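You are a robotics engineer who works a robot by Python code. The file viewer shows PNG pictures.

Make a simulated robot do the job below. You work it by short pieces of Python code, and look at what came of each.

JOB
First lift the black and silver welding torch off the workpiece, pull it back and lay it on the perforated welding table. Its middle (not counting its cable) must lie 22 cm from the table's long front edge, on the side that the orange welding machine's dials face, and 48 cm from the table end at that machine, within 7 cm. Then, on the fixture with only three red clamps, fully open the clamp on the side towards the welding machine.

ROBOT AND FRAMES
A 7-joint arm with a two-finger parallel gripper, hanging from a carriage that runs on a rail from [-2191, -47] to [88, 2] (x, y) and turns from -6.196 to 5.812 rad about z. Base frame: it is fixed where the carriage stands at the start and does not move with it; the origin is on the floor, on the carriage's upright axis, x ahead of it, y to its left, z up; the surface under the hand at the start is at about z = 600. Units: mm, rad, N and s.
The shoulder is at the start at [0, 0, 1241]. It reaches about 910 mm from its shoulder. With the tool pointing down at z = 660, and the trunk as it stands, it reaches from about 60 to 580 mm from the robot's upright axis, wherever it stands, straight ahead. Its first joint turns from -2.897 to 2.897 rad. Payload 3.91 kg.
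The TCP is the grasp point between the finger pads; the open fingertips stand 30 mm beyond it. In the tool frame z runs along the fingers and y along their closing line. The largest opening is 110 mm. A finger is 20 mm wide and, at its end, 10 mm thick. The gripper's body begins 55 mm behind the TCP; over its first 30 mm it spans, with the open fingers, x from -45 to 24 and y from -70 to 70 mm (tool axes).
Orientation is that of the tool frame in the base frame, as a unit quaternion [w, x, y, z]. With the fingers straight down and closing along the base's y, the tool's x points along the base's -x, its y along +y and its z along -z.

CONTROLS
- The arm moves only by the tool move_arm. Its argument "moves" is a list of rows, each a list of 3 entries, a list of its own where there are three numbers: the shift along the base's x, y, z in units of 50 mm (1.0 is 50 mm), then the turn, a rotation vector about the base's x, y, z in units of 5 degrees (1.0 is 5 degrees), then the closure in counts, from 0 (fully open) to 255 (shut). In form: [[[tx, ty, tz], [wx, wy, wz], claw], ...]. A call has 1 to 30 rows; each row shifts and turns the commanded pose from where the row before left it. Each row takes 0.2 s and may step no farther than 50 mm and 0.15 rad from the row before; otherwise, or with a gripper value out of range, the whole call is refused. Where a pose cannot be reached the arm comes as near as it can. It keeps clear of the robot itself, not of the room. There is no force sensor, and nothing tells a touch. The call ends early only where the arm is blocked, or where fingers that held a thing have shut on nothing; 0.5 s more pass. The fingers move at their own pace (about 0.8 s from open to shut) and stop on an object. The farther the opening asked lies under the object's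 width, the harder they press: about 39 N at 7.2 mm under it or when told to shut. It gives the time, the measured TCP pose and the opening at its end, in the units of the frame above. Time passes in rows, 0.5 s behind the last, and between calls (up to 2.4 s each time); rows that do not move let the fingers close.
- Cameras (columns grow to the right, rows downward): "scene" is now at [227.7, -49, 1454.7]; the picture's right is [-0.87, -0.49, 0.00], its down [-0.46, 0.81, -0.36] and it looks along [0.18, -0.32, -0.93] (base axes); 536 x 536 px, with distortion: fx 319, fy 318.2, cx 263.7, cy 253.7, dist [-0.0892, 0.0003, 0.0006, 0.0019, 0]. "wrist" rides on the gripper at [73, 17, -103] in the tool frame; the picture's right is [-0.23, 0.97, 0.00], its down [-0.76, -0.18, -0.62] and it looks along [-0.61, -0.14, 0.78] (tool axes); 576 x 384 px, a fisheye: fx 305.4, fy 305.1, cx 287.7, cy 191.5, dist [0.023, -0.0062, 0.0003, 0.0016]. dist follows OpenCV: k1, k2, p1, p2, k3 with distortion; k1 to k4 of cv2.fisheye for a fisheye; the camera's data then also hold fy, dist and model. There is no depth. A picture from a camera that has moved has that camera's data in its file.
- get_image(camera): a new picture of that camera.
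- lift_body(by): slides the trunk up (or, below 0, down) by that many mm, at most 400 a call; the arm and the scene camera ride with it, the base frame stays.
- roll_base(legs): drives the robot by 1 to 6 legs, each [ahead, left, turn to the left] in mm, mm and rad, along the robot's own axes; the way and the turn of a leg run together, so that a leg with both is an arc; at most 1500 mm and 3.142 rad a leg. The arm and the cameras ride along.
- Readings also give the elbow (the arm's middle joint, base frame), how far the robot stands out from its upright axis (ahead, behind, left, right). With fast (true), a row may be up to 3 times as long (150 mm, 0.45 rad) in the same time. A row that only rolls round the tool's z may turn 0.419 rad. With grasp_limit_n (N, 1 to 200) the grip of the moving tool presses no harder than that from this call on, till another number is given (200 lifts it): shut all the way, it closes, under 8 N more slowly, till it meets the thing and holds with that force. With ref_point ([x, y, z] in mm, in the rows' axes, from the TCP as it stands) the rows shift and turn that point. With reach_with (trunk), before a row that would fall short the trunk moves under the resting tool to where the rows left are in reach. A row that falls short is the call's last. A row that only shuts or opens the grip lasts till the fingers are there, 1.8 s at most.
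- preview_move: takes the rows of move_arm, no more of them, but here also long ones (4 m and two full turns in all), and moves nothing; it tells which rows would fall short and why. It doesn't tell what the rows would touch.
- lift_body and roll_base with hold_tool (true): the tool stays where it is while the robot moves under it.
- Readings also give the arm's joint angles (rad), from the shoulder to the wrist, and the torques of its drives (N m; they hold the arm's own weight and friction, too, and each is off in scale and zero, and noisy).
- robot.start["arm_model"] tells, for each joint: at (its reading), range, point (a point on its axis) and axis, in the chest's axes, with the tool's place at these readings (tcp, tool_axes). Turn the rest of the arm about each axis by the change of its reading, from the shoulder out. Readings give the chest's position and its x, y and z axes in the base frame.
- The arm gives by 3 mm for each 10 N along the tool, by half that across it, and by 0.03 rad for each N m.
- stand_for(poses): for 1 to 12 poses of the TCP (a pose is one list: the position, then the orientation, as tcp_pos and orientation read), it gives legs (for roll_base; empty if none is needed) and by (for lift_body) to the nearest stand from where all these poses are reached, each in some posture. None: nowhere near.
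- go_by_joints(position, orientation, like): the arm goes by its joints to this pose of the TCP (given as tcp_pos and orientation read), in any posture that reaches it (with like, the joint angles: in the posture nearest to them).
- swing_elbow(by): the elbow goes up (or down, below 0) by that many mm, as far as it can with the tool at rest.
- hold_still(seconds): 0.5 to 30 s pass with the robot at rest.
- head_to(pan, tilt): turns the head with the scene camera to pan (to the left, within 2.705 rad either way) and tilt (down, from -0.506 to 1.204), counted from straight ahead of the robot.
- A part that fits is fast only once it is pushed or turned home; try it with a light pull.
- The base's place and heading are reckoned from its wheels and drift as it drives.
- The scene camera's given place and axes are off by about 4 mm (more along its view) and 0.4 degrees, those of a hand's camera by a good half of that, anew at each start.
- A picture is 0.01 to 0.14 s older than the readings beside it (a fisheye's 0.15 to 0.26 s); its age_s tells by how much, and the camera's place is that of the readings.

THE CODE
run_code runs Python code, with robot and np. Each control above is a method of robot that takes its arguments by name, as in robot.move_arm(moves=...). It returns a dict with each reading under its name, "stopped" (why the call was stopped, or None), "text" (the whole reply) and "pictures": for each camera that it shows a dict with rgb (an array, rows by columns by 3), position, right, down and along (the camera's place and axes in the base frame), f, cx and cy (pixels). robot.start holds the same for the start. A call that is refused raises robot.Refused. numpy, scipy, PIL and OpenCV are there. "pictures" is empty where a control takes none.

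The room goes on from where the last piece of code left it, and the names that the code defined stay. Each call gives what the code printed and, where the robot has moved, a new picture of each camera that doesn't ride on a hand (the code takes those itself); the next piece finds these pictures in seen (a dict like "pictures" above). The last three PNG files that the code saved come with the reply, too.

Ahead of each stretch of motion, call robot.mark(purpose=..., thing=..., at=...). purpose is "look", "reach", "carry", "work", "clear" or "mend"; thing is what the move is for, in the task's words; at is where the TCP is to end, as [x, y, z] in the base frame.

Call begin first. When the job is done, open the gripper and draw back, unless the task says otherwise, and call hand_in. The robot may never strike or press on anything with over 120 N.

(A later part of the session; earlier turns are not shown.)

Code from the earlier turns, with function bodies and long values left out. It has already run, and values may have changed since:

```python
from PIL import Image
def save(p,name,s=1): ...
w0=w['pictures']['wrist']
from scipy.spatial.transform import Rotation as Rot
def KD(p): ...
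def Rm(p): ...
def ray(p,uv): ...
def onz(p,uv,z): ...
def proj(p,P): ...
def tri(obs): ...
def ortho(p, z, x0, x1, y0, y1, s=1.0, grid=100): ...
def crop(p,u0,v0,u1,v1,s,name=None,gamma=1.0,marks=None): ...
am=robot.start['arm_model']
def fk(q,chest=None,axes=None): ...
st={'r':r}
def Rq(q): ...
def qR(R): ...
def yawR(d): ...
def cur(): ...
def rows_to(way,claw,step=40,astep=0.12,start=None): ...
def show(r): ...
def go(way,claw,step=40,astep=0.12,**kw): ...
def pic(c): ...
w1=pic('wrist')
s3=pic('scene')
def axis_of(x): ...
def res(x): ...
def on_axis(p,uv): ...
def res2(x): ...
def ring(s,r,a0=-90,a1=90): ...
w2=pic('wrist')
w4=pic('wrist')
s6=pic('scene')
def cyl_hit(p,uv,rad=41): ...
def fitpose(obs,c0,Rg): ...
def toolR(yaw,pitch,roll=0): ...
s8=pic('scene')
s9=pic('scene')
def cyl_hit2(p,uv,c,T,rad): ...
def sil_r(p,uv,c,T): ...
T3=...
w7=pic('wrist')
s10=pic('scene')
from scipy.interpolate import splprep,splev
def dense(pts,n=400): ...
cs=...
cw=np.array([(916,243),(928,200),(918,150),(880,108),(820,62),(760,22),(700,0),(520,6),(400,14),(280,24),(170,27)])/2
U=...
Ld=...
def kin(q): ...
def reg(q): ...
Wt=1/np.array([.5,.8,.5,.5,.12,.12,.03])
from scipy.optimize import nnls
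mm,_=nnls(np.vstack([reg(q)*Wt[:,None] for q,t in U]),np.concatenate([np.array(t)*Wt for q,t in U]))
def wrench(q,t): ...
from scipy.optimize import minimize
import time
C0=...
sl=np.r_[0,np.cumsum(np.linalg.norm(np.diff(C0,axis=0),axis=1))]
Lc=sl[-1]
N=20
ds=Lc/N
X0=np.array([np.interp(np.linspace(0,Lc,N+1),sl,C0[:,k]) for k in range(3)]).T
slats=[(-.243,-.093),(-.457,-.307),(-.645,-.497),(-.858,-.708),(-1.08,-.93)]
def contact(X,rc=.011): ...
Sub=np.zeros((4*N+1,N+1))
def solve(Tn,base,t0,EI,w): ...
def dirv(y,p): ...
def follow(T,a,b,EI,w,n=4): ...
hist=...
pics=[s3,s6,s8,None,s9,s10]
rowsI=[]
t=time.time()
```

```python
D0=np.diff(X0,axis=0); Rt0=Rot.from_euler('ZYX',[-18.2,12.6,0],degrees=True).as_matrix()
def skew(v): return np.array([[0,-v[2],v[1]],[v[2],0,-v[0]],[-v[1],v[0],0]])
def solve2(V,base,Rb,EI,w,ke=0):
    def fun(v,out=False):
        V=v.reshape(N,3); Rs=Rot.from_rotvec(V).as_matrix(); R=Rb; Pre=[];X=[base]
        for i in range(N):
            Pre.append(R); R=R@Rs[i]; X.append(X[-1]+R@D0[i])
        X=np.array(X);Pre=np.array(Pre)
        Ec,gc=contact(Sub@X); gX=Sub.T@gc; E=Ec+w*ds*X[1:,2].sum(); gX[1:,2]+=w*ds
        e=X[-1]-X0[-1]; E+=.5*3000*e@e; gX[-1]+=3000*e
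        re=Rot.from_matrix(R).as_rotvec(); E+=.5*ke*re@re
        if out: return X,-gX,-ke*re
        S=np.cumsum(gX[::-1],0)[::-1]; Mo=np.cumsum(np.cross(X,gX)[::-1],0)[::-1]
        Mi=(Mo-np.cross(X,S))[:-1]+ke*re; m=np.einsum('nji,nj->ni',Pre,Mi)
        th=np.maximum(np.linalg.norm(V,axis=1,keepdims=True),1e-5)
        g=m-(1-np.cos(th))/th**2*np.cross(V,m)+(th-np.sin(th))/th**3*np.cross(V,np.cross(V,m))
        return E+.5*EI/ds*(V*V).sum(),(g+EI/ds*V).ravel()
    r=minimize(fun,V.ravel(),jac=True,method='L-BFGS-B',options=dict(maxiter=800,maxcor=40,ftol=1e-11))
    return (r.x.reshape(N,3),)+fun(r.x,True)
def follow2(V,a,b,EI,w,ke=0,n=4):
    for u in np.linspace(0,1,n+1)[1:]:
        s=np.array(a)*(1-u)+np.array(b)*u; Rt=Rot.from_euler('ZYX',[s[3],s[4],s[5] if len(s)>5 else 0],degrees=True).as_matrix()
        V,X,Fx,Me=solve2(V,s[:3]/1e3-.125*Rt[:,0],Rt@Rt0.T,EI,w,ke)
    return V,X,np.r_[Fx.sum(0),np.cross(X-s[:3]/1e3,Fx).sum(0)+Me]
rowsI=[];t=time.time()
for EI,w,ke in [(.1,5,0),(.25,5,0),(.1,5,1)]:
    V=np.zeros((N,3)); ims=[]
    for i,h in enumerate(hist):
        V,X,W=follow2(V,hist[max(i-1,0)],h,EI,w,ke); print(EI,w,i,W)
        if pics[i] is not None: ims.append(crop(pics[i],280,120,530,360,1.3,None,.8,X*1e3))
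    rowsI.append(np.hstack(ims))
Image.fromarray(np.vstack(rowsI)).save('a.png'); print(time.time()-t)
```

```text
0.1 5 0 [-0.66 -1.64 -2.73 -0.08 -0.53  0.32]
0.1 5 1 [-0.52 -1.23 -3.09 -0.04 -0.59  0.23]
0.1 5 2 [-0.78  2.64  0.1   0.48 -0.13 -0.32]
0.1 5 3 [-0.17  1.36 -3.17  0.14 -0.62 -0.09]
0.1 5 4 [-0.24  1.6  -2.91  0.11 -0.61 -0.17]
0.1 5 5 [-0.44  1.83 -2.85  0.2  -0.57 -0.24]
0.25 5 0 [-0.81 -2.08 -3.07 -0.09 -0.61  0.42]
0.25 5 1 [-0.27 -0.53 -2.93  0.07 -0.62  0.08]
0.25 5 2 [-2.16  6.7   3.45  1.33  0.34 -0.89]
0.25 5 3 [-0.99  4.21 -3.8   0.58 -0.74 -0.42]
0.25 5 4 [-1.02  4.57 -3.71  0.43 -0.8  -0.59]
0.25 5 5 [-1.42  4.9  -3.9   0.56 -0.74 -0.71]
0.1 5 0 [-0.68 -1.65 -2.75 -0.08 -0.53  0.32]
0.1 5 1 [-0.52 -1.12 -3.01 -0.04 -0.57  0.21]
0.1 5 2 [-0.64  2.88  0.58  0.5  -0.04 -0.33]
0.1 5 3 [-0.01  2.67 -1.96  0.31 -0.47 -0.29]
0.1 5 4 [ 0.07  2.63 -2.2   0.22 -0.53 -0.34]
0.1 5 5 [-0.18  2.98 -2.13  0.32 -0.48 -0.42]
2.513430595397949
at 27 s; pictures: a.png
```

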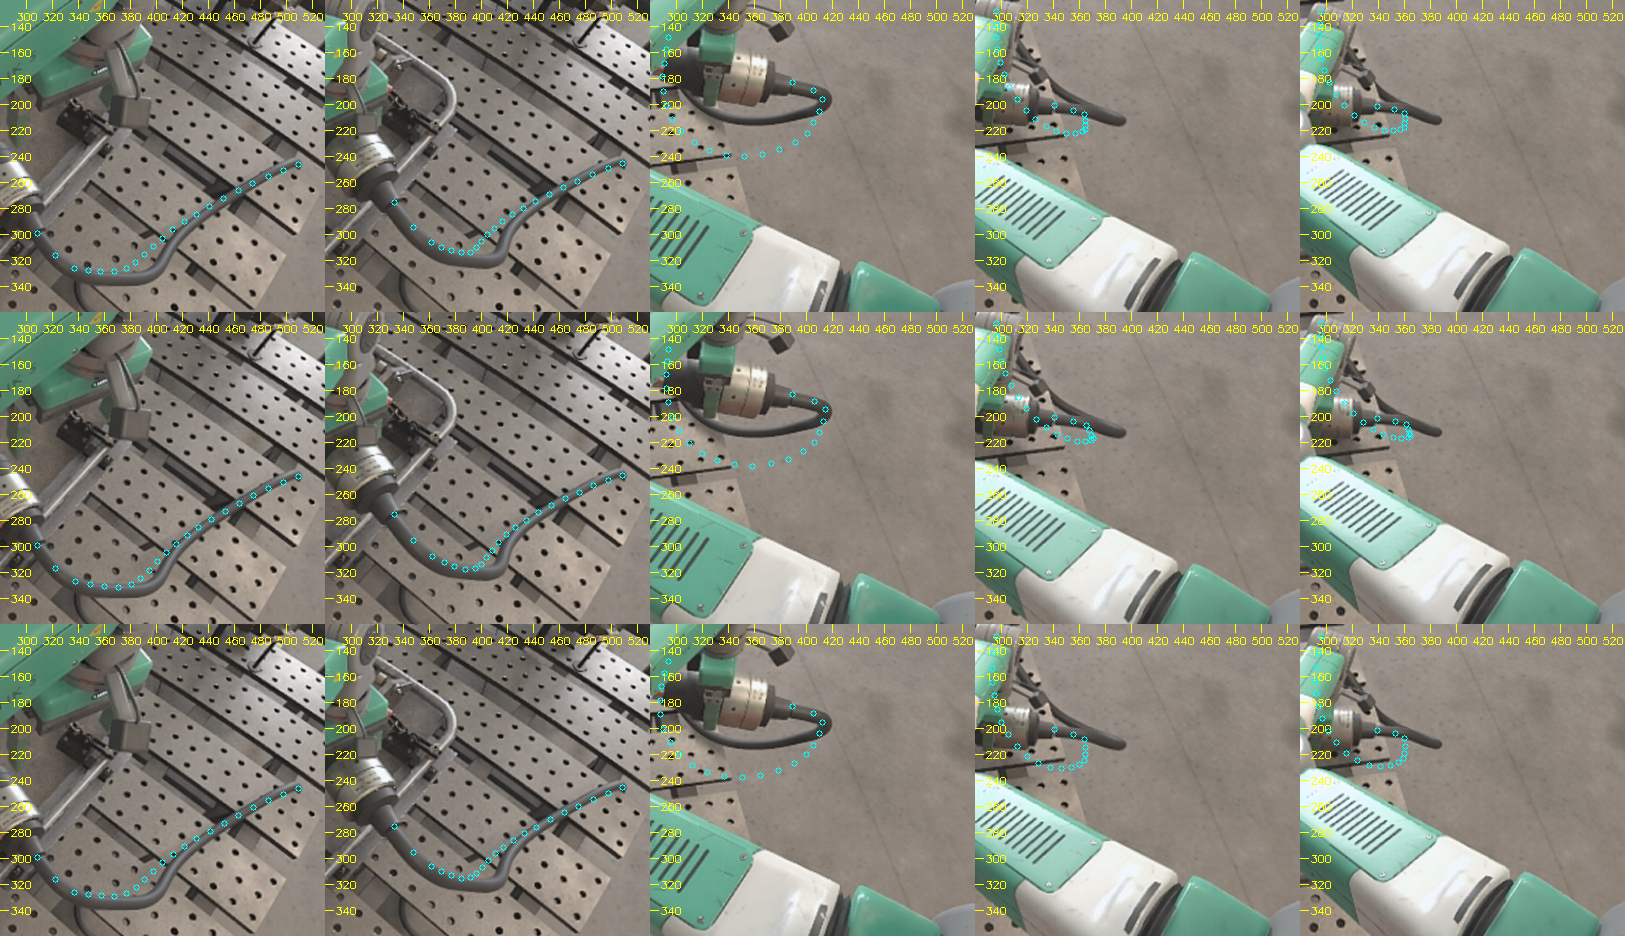

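```python
r=robot.hold_still(seconds=1.0); st['r']=r; show(r); print(wrench(r['joint angles'],r['joint torques']))
for EI,w,ke in [(.3,5,0),(.2,5,.3)]:
    V=np.zeros((N,3))
    for i,h in enumerate(hist): V,X,W=follow2(V,hist[max(i-1,0)],h,EI,w,ke)
    a=hist[-1]
    for hd in (-15,-30,-45,-60,-75,-90,-105):
        d=dirv(hd,0); b=(111-65*d[0],-570-65*d[1],643,hd,5)
        V,X,W=follow2(V,a,b,EI,w,ke); a=b
        Rt=Rot.from_euler('z',hd,degrees=True).as_matrix()
        print(EI,hd,'F(axis,left,up)',W[:3]@Rt,'M(roll,pitch,yaw)',W[3:]@Rt,'minx,minz,maxz',X[:,0].min().round(2),X[:,2].min().round(2),X[:,2].max().round(2))
```

```text
stopped None; t 28.2; tcp_pos [47.5, -559.3, 656.1]; orientation [0.015, 0.117, 0.993, -0.003]; width 84.0; joint angles [0.866, 1.077, 1.689, 1.131, -1.122, -1.278, -1.866]; joint torques [-3.35, 28.32, -12.52, 0.85, 0.93, 0.79, -1.26]; elbow [173.4, -263.3, 980.7]; chest position [-0.6, 1.9, 1151.2]; 
[ -4.3    6.72 -11.13  -0.01  -0.25  -1.26]
0.3 -15 F(axis,left,up) [-3.06  5.21 -4.3 ] M(roll,pitch,yaw) [ 0.87 -0.56 -0.84] minx,minz,maxz -0.2 0.36 0.65
0.3 -30 F(axis,left,up) [-2.79  4.02 -3.96] M(roll,pitch,yaw) [ 0.71 -0.54 -0.47] minx,minz,maxz -0.19 0.37 0.65
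0.3 -45 F(axis,left,up) [-7.07 -2.11  3.91] M(roll,pitch,yaw) [0.16 1.08 0.67] minx,minz,maxz -0.19 0.4 0.65
0.3 -60 F(axis,left,up) [-4.24 -3.47  9.94] M(roll,pitch,yaw) [-0.58  2.37  1.17] minx,minz,maxz -0.19 0.45 0.65
0.3 -75 F(axis,left,up) [-1.67 -3.26  8.19] M(roll,pitch,yaw) [-1.01  2.06  1.38] minx,minz,maxz -0.17 0.49 0.65
0.3 -90 F(axis,left,up) [ 1.29 -4.61  5.34] M(roll,pitch,yaw) [-1.24  1.36  1.88] minx,minz,maxz -0.14 0.52 0.65
0.3 -105 F(axis,left,up) [ 6.37 -3.6   3.62] M(roll,pitch,yaw) [-1.36  0.7   2.21] minx,minz,maxz -0.13 0.54 0.65
0.2 -15 F(axis,left,up) [-1.97  4.45 -3.04] M(roll,pitch,yaw) [ 0.7  -0.44 -0.69] minx,minz,maxz -0.19 0.35 0.65
0.2 -30 F(axis,left,up) [-1.86  3.44 -2.97] M(roll,pitch,yaw) [ 0.57 -0.44 -0.41] minx,minz,maxz -0.18 0.36 0.65
0.2 -45 F(axis,left,up) [-5.61 -1.73  3.19] M(roll,pitch,yaw) [0.14 0.85 0.51] minx,minz,maxz -0.19 0.4 0.65
0.2 -60 F(axis,left,up) [-3.09 -2.33  7.37] M(roll,pitch,yaw) [-0.39  1.73  0.8 ] minx,minz,maxz -0.18 0.44 0.65
0.2 -75 F(axis,left,up) [-1.23 -3.6   5.45] M(roll,pitch,yaw) [-0.69  1.38  1.2 ] minx,minz,maxz -0.16 0.47 0.65
0.2 -90 F(axis,left,up) [ 1.42 -4.77  3.41] M(roll,pitch,yaw) [-0.85  0.87  1.59] minx,minz,maxz -0.14 0.51 0.65
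0.2 -105 F(axis,left,up) [ 5.07 -3.77  2.2 ] M(roll,pitch,yaw) [-0.92  0.41  1.74] minx,minz,maxz -0.12 0.53 0.65
at 28 s; pictures: scene
```

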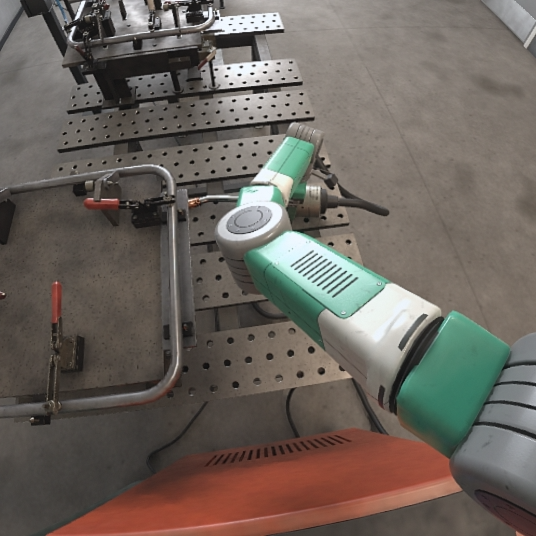

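```python
robot.mark(purpose='carry',thing='welding torch',at=[62,-528,646])
r=go([([50,-556,667],toolR(-16,-6),255,6),([62,-528,664],toolR(-44,-6),255,5)],255,astep=.06)
print(wrench(r['joint angles'],r['joint torques']))
w8=pic('wrist'); s11=pic('scene'); save(w8,'a.png',2); crop(s11,150,100,460,330,3.6,'b.png',.8)
```

```text
stopped None; t 30.8; tcp_pos [63.0, -528.5, 662.7]; orientation [0.046, 0.363, 0.93, -0.023]; width 84.1; joint angles [0.724, 1.145, 1.85, 1.37, -1.077, -1.22, -1.513]; joint torques [-0.89, 25.53, -14.67, 1.86, 0.72, 0.49, -0.56]; elbow [218.7, -239.9, 993.5]; chest position [0.0, 1.6, 1150.8]; 
[ -1.35   8.03 -13.95  -0.95  -0.21  -0.61]
at 31 s; pictures: scene, a.png, b.png
```

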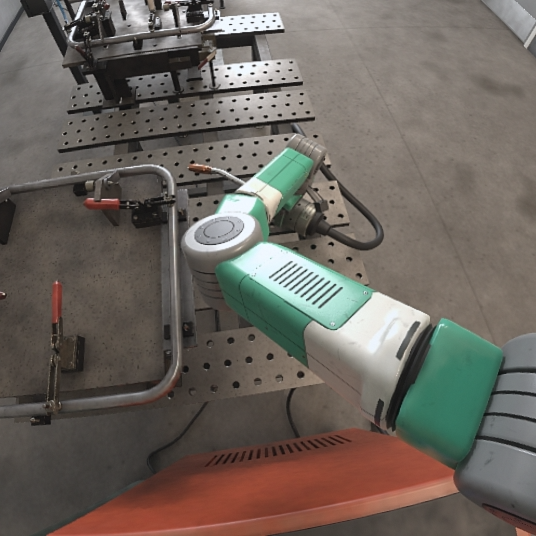

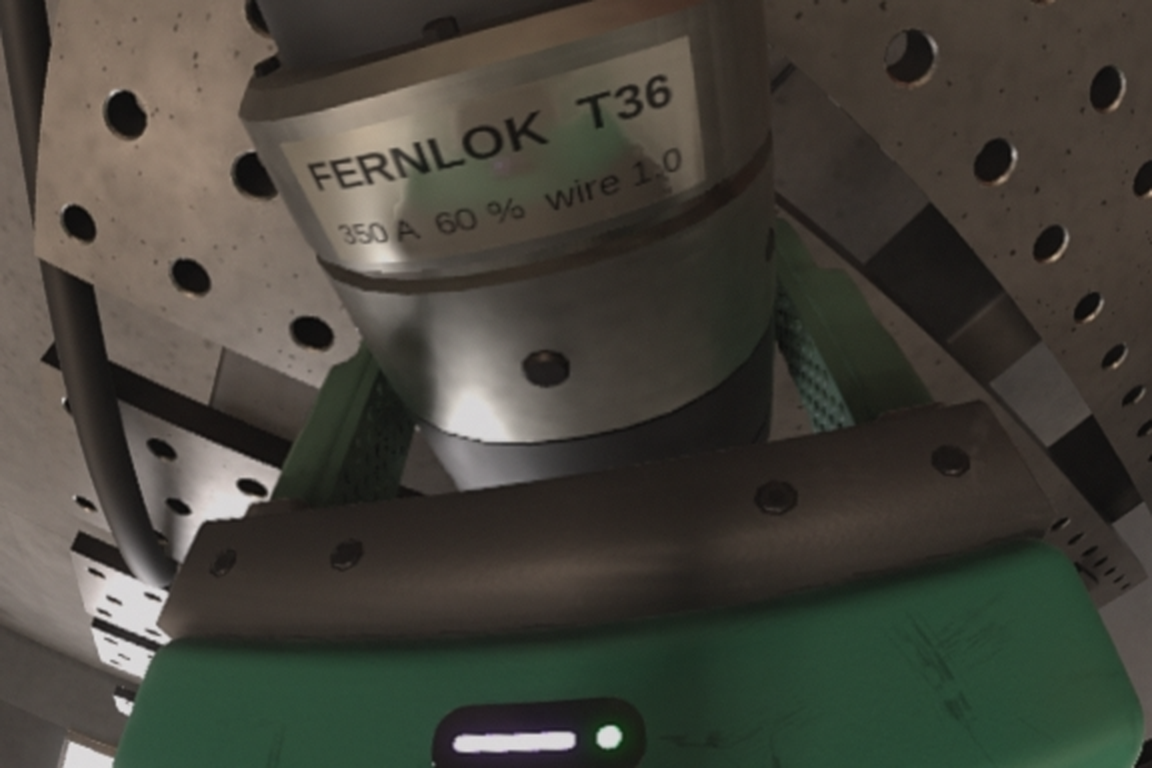

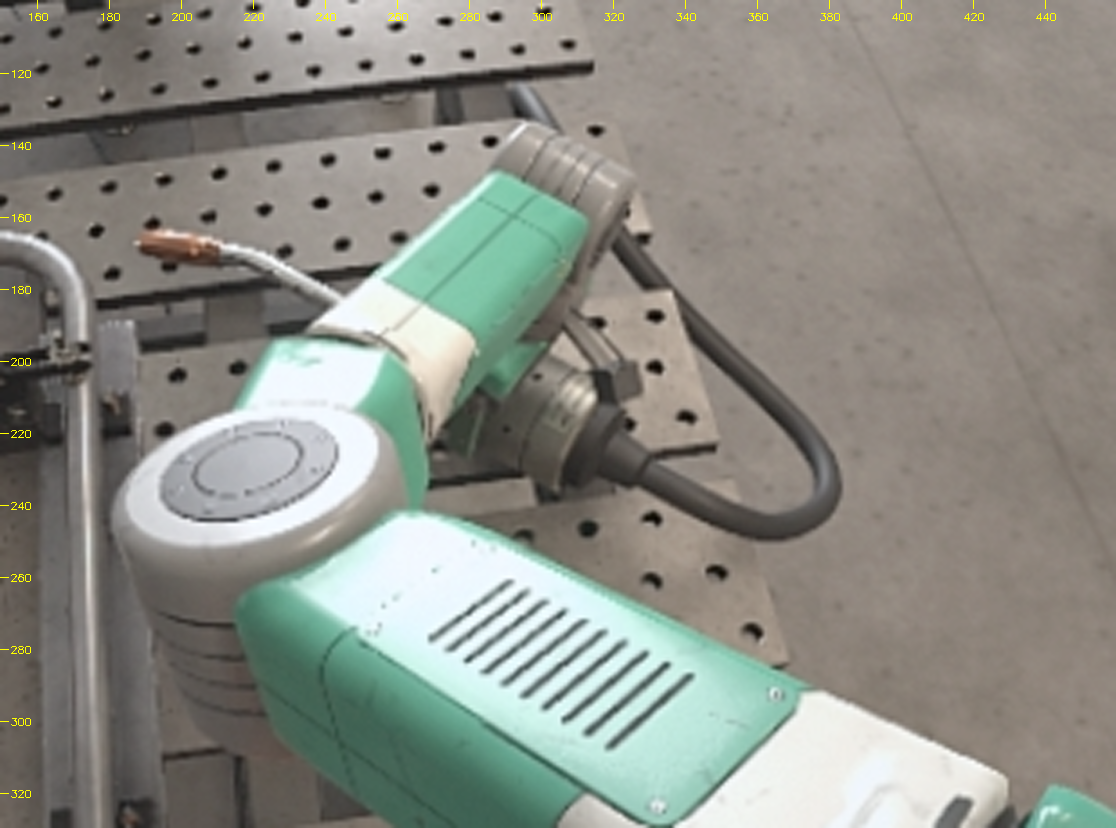

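```python
robot.mark(purpose='carry',thing='welding torch',at=[82,-514,646])
r=go([([82,-514,656],toolR(-65,-5),255,5)],255,astep=.06)
print(wrench(r['joint angles'],r['joint torques']))
w9=pic('wrist'); s12=pic('scene'); save(w9,'a.png',2); crop(s12,150,100,460,330,3.6,'b.png',.8)
```

```text
stopped None; t 32.7; tcp_pos [81.4, -516.3, 656.4]; orientation [0.035, 0.516, 0.855, -0.027]; width 84.0; joint angles [0.656, 1.173, 1.911, 1.407, -1.124, -1.15, -1.15]; joint torques [-0.09, 24.68, -11.27, 1.9, 1.09, -0.83, 0.91]; elbow [235.1, -223.8, 1002.3]; chest position [-0.4, 1.6, 1150.0]; 
[ -2.64   5.14 -11.45  -1.58   0.54   0.82]
at 33 s; pictures: scene, a.png, b.png
```

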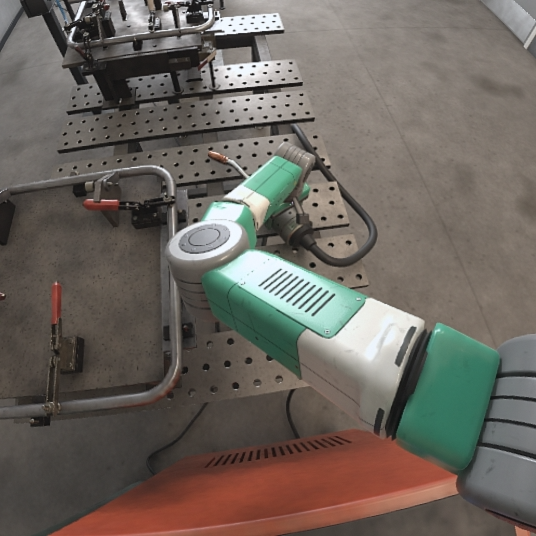

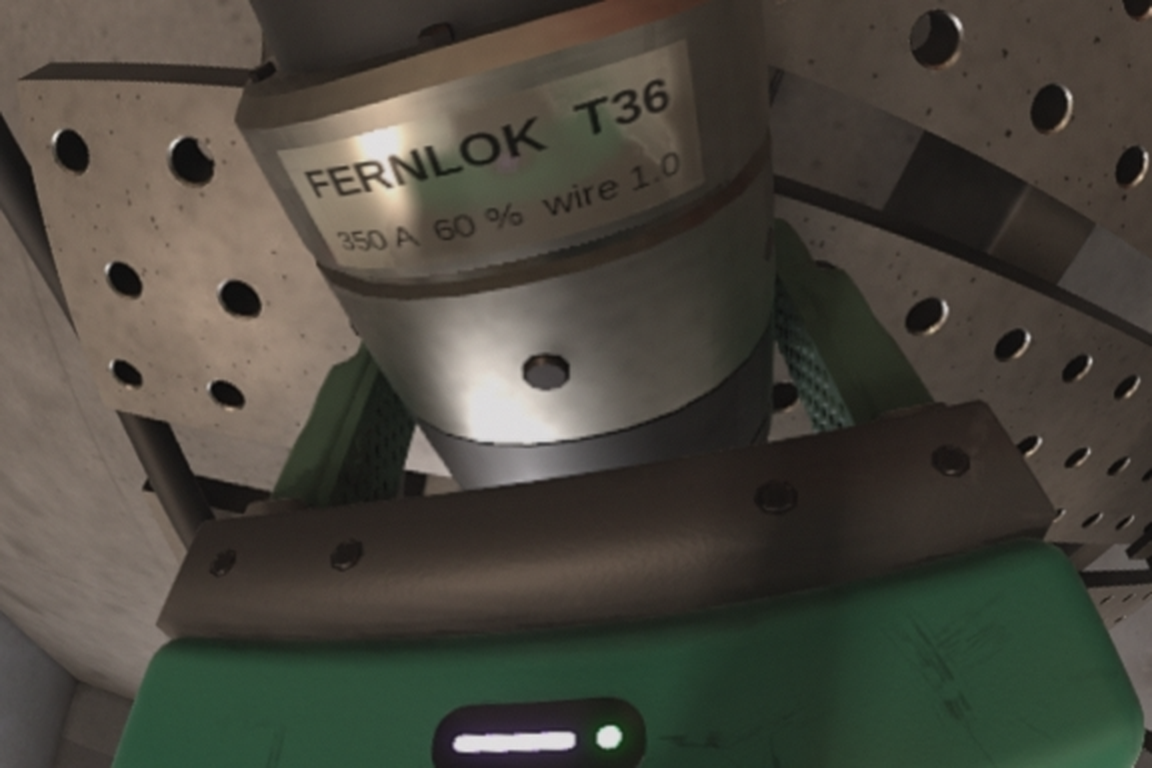

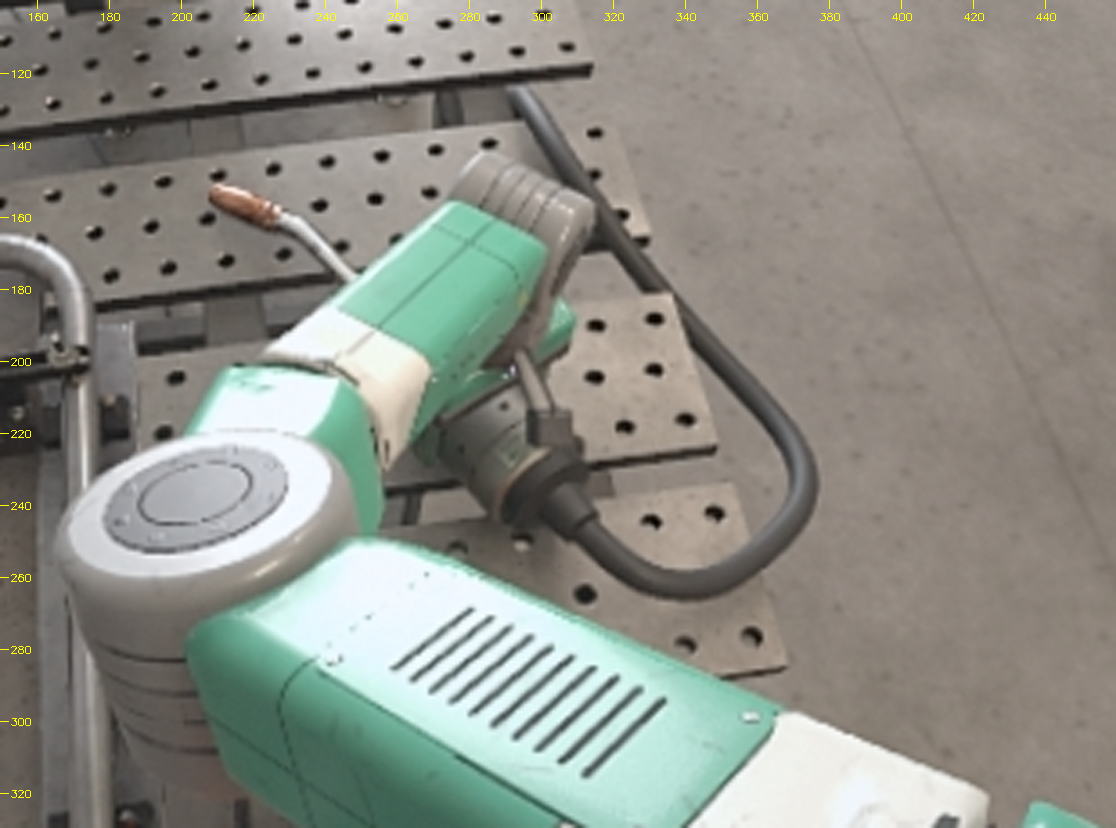

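```python
robot.mark(purpose='carry',thing='welding torch',at=[74,-520,648])
r=go([([74,-520,648],toolR(-58,-5),255,3)],255,astep=.03)
print(wrench(r['joint angles'],r['joint torques']))
w10=pic('wrist'); s13=pic('scene'); save(w10,'a.png',2); crop(s13,150,100,460,330,3.6,'b.png',.8)
```

```text
stopped None; t 33.9; tcp_pos [76.1, -521.1, 656.1]; orientation [0.036, 0.494, 0.869, -0.019]; width 84.0; joint angles [0.688, 1.161, 1.894, 1.379, -1.119, -1.171, -1.201]; joint torques [1.55, 18.24, -7.45, 2.52, 0.33, 0.83, 0.35]; elbow [225.7, -230.2, 1000.8]; chest position [1.4, 1.9, 1150.0]; 
[ 1.63  2.99  2.94  0.08 -0.01  0.36]
at 34 s; pictures: scene, a.png, b.png
```

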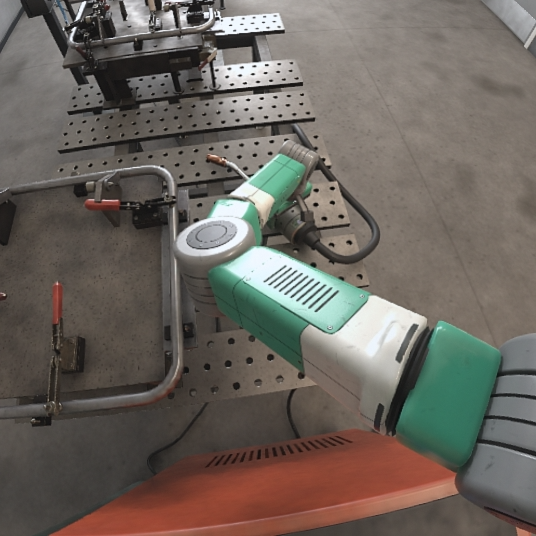

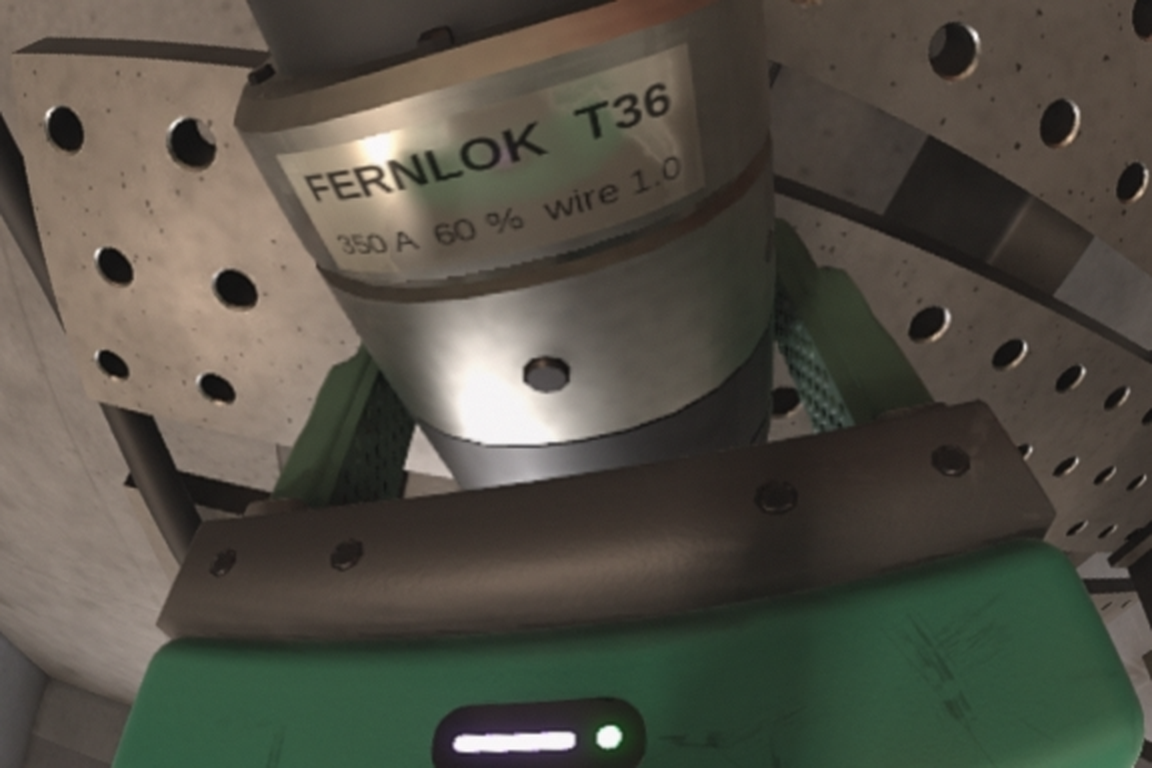

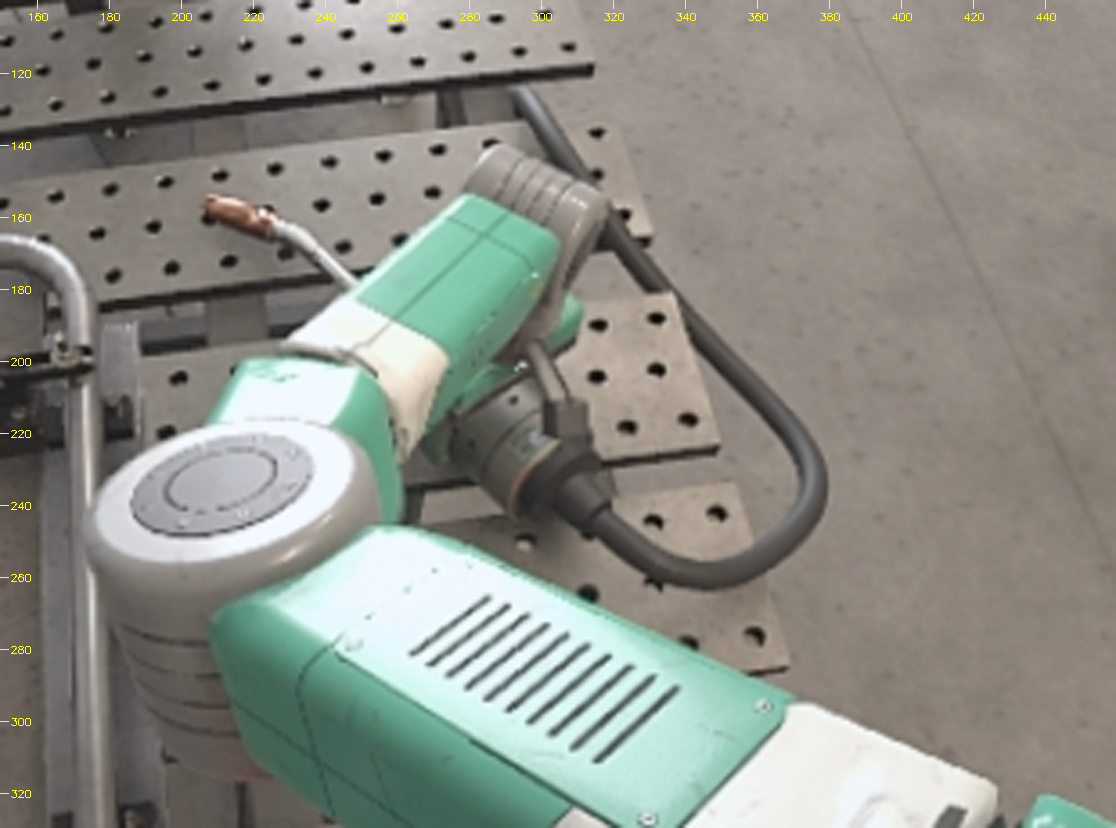

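```python
robot.mark(purpose='clear',thing='welding torch',at=[76,-521,800])
Z=[[0,0,0],[0,0,0]]
r=robot.move_arm(moves=[Z+[42],Z+[42],Z+[42]]); st['r']=r; show(r); print(wrench(r['joint angles'],r['joint torques']))
w11=pic('wrist'); s14=pic('scene'); save(w11,'a.png',2); crop(s14,150,100,460,330,3.6,'b.png',.8)
```

```text
stopped None; t 35.6; tcp_pos [74.3, -520.8, 649.9]; orientation [0.042, 0.497, 0.867, -0.017]; width 91.8; joint angles [0.698, 1.152, 1.901, 1.368, -1.101, -1.166, -1.206]; joint torques [0.25, 18.62, -7.58, 1.0, 0.03, -0.09, 0.02]; elbow [222.0, -230.4, 995.6]; chest position [-0.2, 0.9, 1151.0]; 
[-0.36  5.73  2.71 -1.31 -0.05 -0.05]
at 36 s; pictures: scene, a.png, b.png
```

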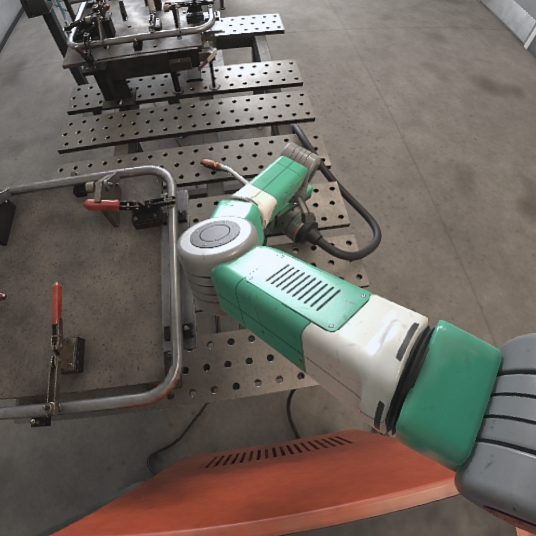

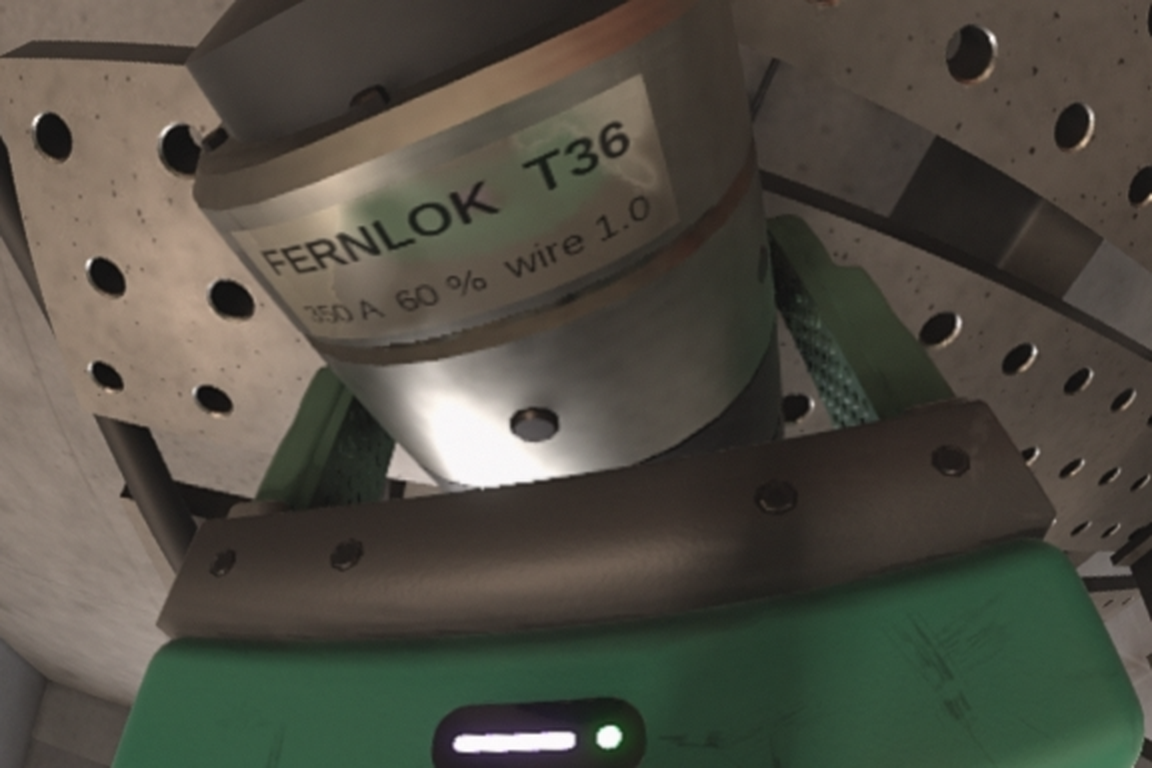

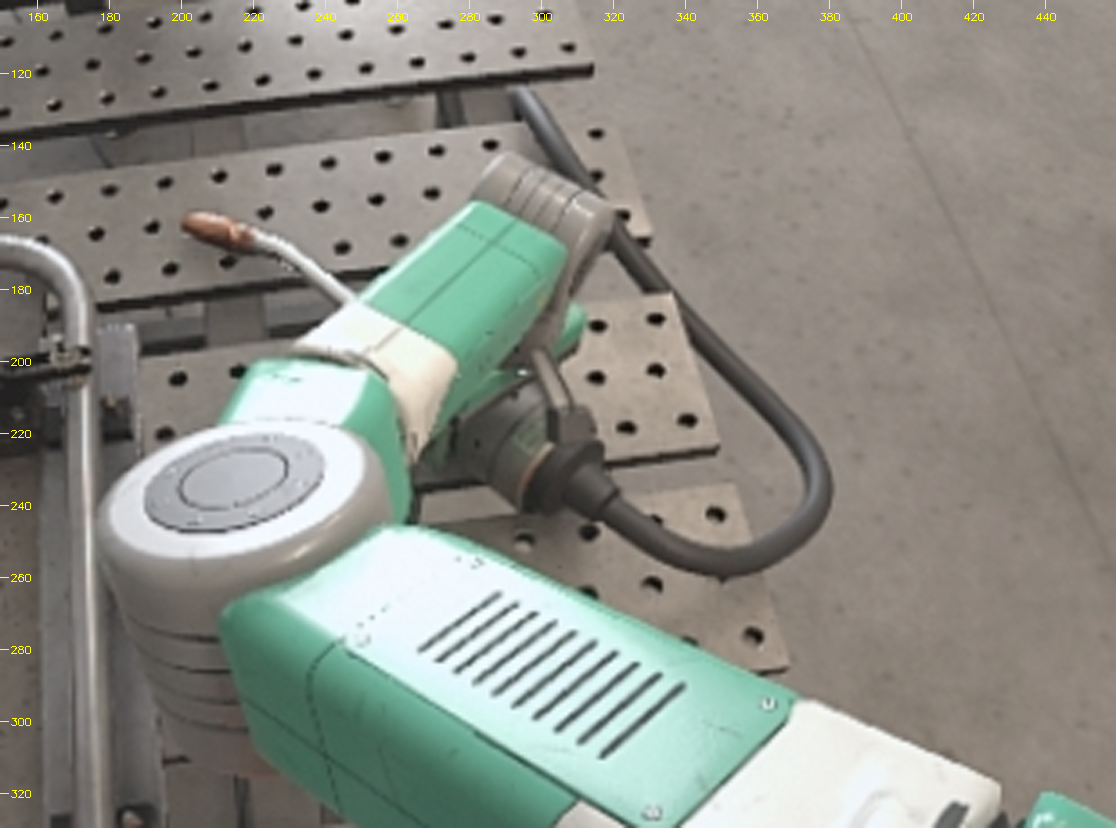

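```python
p,R=cur(); up=-R.as_matrix()[:,2]
r=robot.move_arm(moves=[Z+[0]]+rows_to([(p+70*up,R)],0,step=20)); st['r']=r; show(r)
r=robot.lift_body(by=130); st['r']=r; show(r)
w12=pic('wrist'); s15=pic('scene'); save(w12,'a.png',2); crop(s15,150,100,460,330,3.6,'b.png',.8)
```

```text
stopped None; t 37.2; tcp_pos [69.2, -514.0, 719.9]; orientation [0.044, 0.497, 0.867, -0.02]; width 109.9; joint angles [0.642, 1.264, 1.869, 1.56, -1.155, -1.265, -1.283]; joint torques [0.48, 18.19, -9.03, 0.41, -0.1, -0.22, 0.0]; elbow [245.7, -232.4, 1031.1]; chest position [-1.0, -1.3, 1149.7]; 
stopped None; t 39.4; tcp_pos [69.1, -513.0, 848.7]; orientation [0.043, 0.497, 0.867, -0.019]; width 109.9; joint angles [0.642, 1.262, 1.869, 1.557, -1.154, -1.265, -1.281]; joint torques [-0.71, 18.41, -8.68, 1.06, -0.12, -0.13, 0.02]; elbow [248.1, -231.2, 1162.2]; chest position [0.6, -0.0, 1280.1];
at 39 s; pictures: scene, a.png, b.png
```

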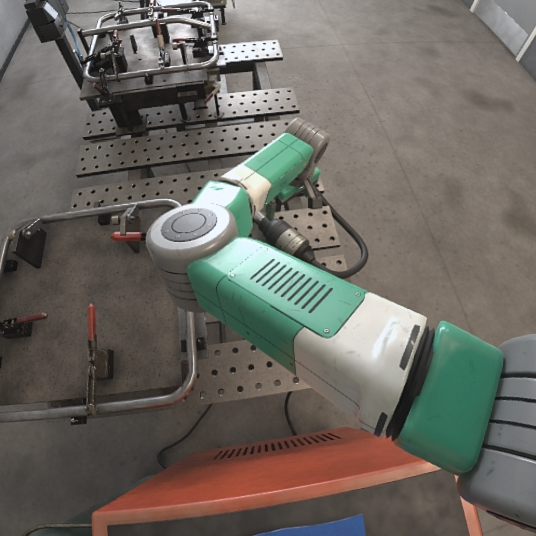

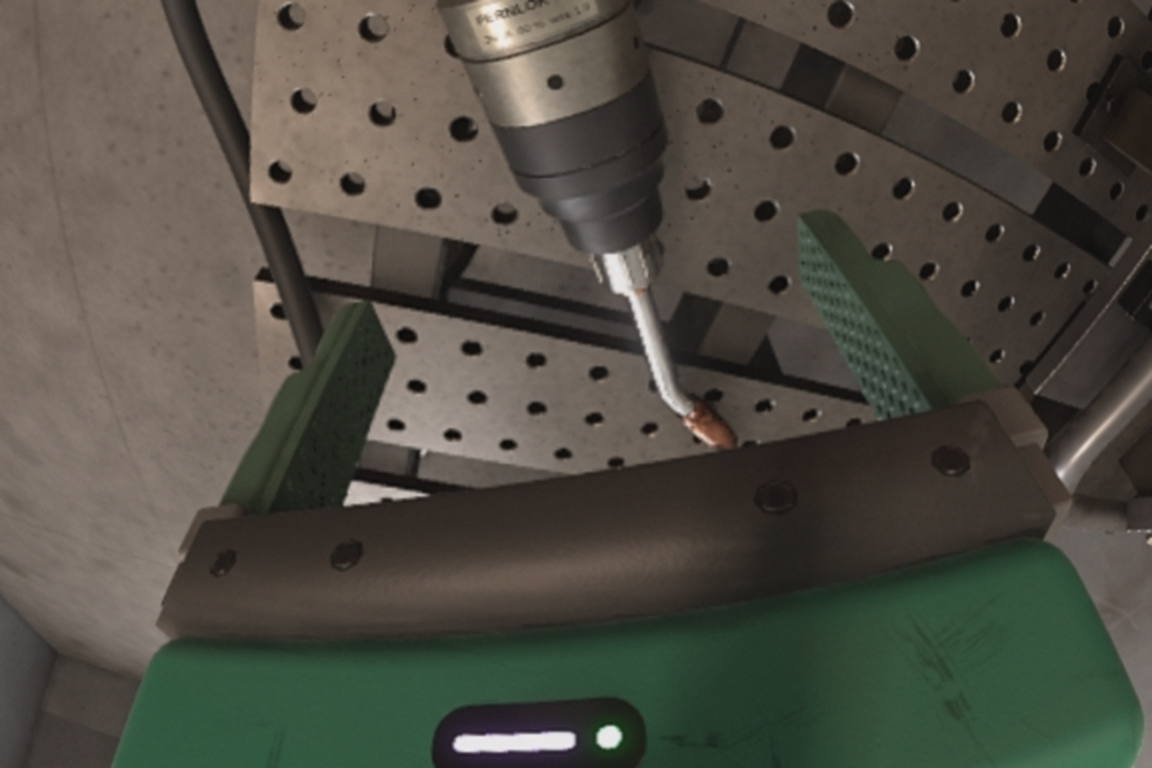

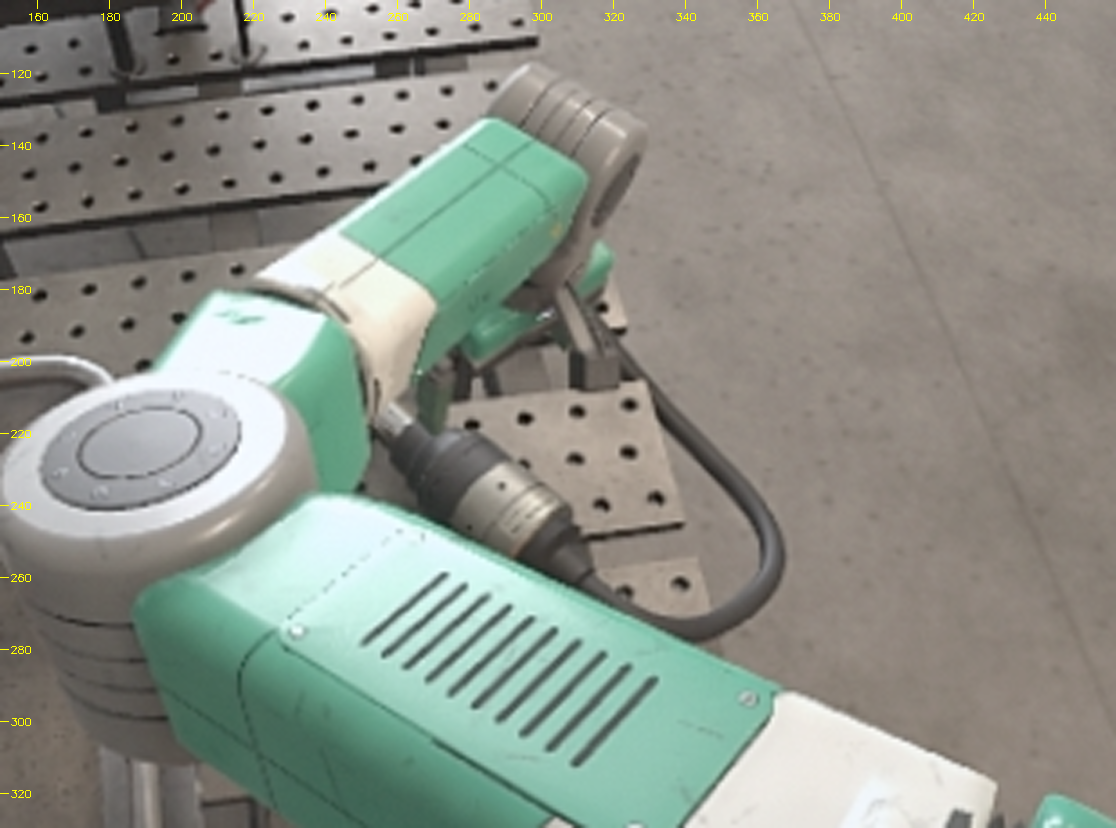

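```python
c5,T5=fitpose([(w12,'screw',(277.5,41)),(w12,'ns',(346.5,205.5)),(s15,'screw',(288.8,234.6)),(s15,'screw2',(279.5,246)),(s14,'ns',(220,166)),(s14,'tip',(201,161.5)),(s15,'rel',(312.5,262))],np.array([70,-510,645.]),Rot.from_euler('ZYX',[-55,6,0],degrees=True).as_matrix())
cor=np.array([-120,-94.]);ex=np.array([1,.0228]);ey=np.array([.0228,-1])
for s in (17,120,136):
    q=(c5+s*T5[:,0])[:2]-cor; print(s,q@ex,q@ey,np.hypot(q@ex-220,q@ey-480))
crop(s9,25,270,105,430,7,'a.png',.65)
a=crop(w2,330,90,560,240,4.5,None,.6); b=crop(w4,346,110,576,230,4.5,None,.5); Image.fromarray(np.vstack([a,b])).save('b.png')
a=crop(w1,150,80,270,230,5,None,.5); b=crop(w4,60,100,180,250,5,None,.45);Image.fromarray(np.hstack([a,b])).save('c.png')
```

```text
origin [  69.   -508.51  655.47] ypr [-54.96   9.04   8.13] res [ 0.23 -0.58 -0.96  0.06  0.93 -0.2  -0.13 -0.39 -1.5   1.22 -0.45 -0.72 -0.44 -1.27] tip [ 299.1  -772.94  610.98]
17 188.8709689119216 432.78123025323544 56.55642132313995
120 245.37313407559762 517.3980584910404 45.19303831031424
136 254.15016944082885 530.5424201590489 60.99811725267554
at 39 s; pictures: a.png, b.png, c.png
```

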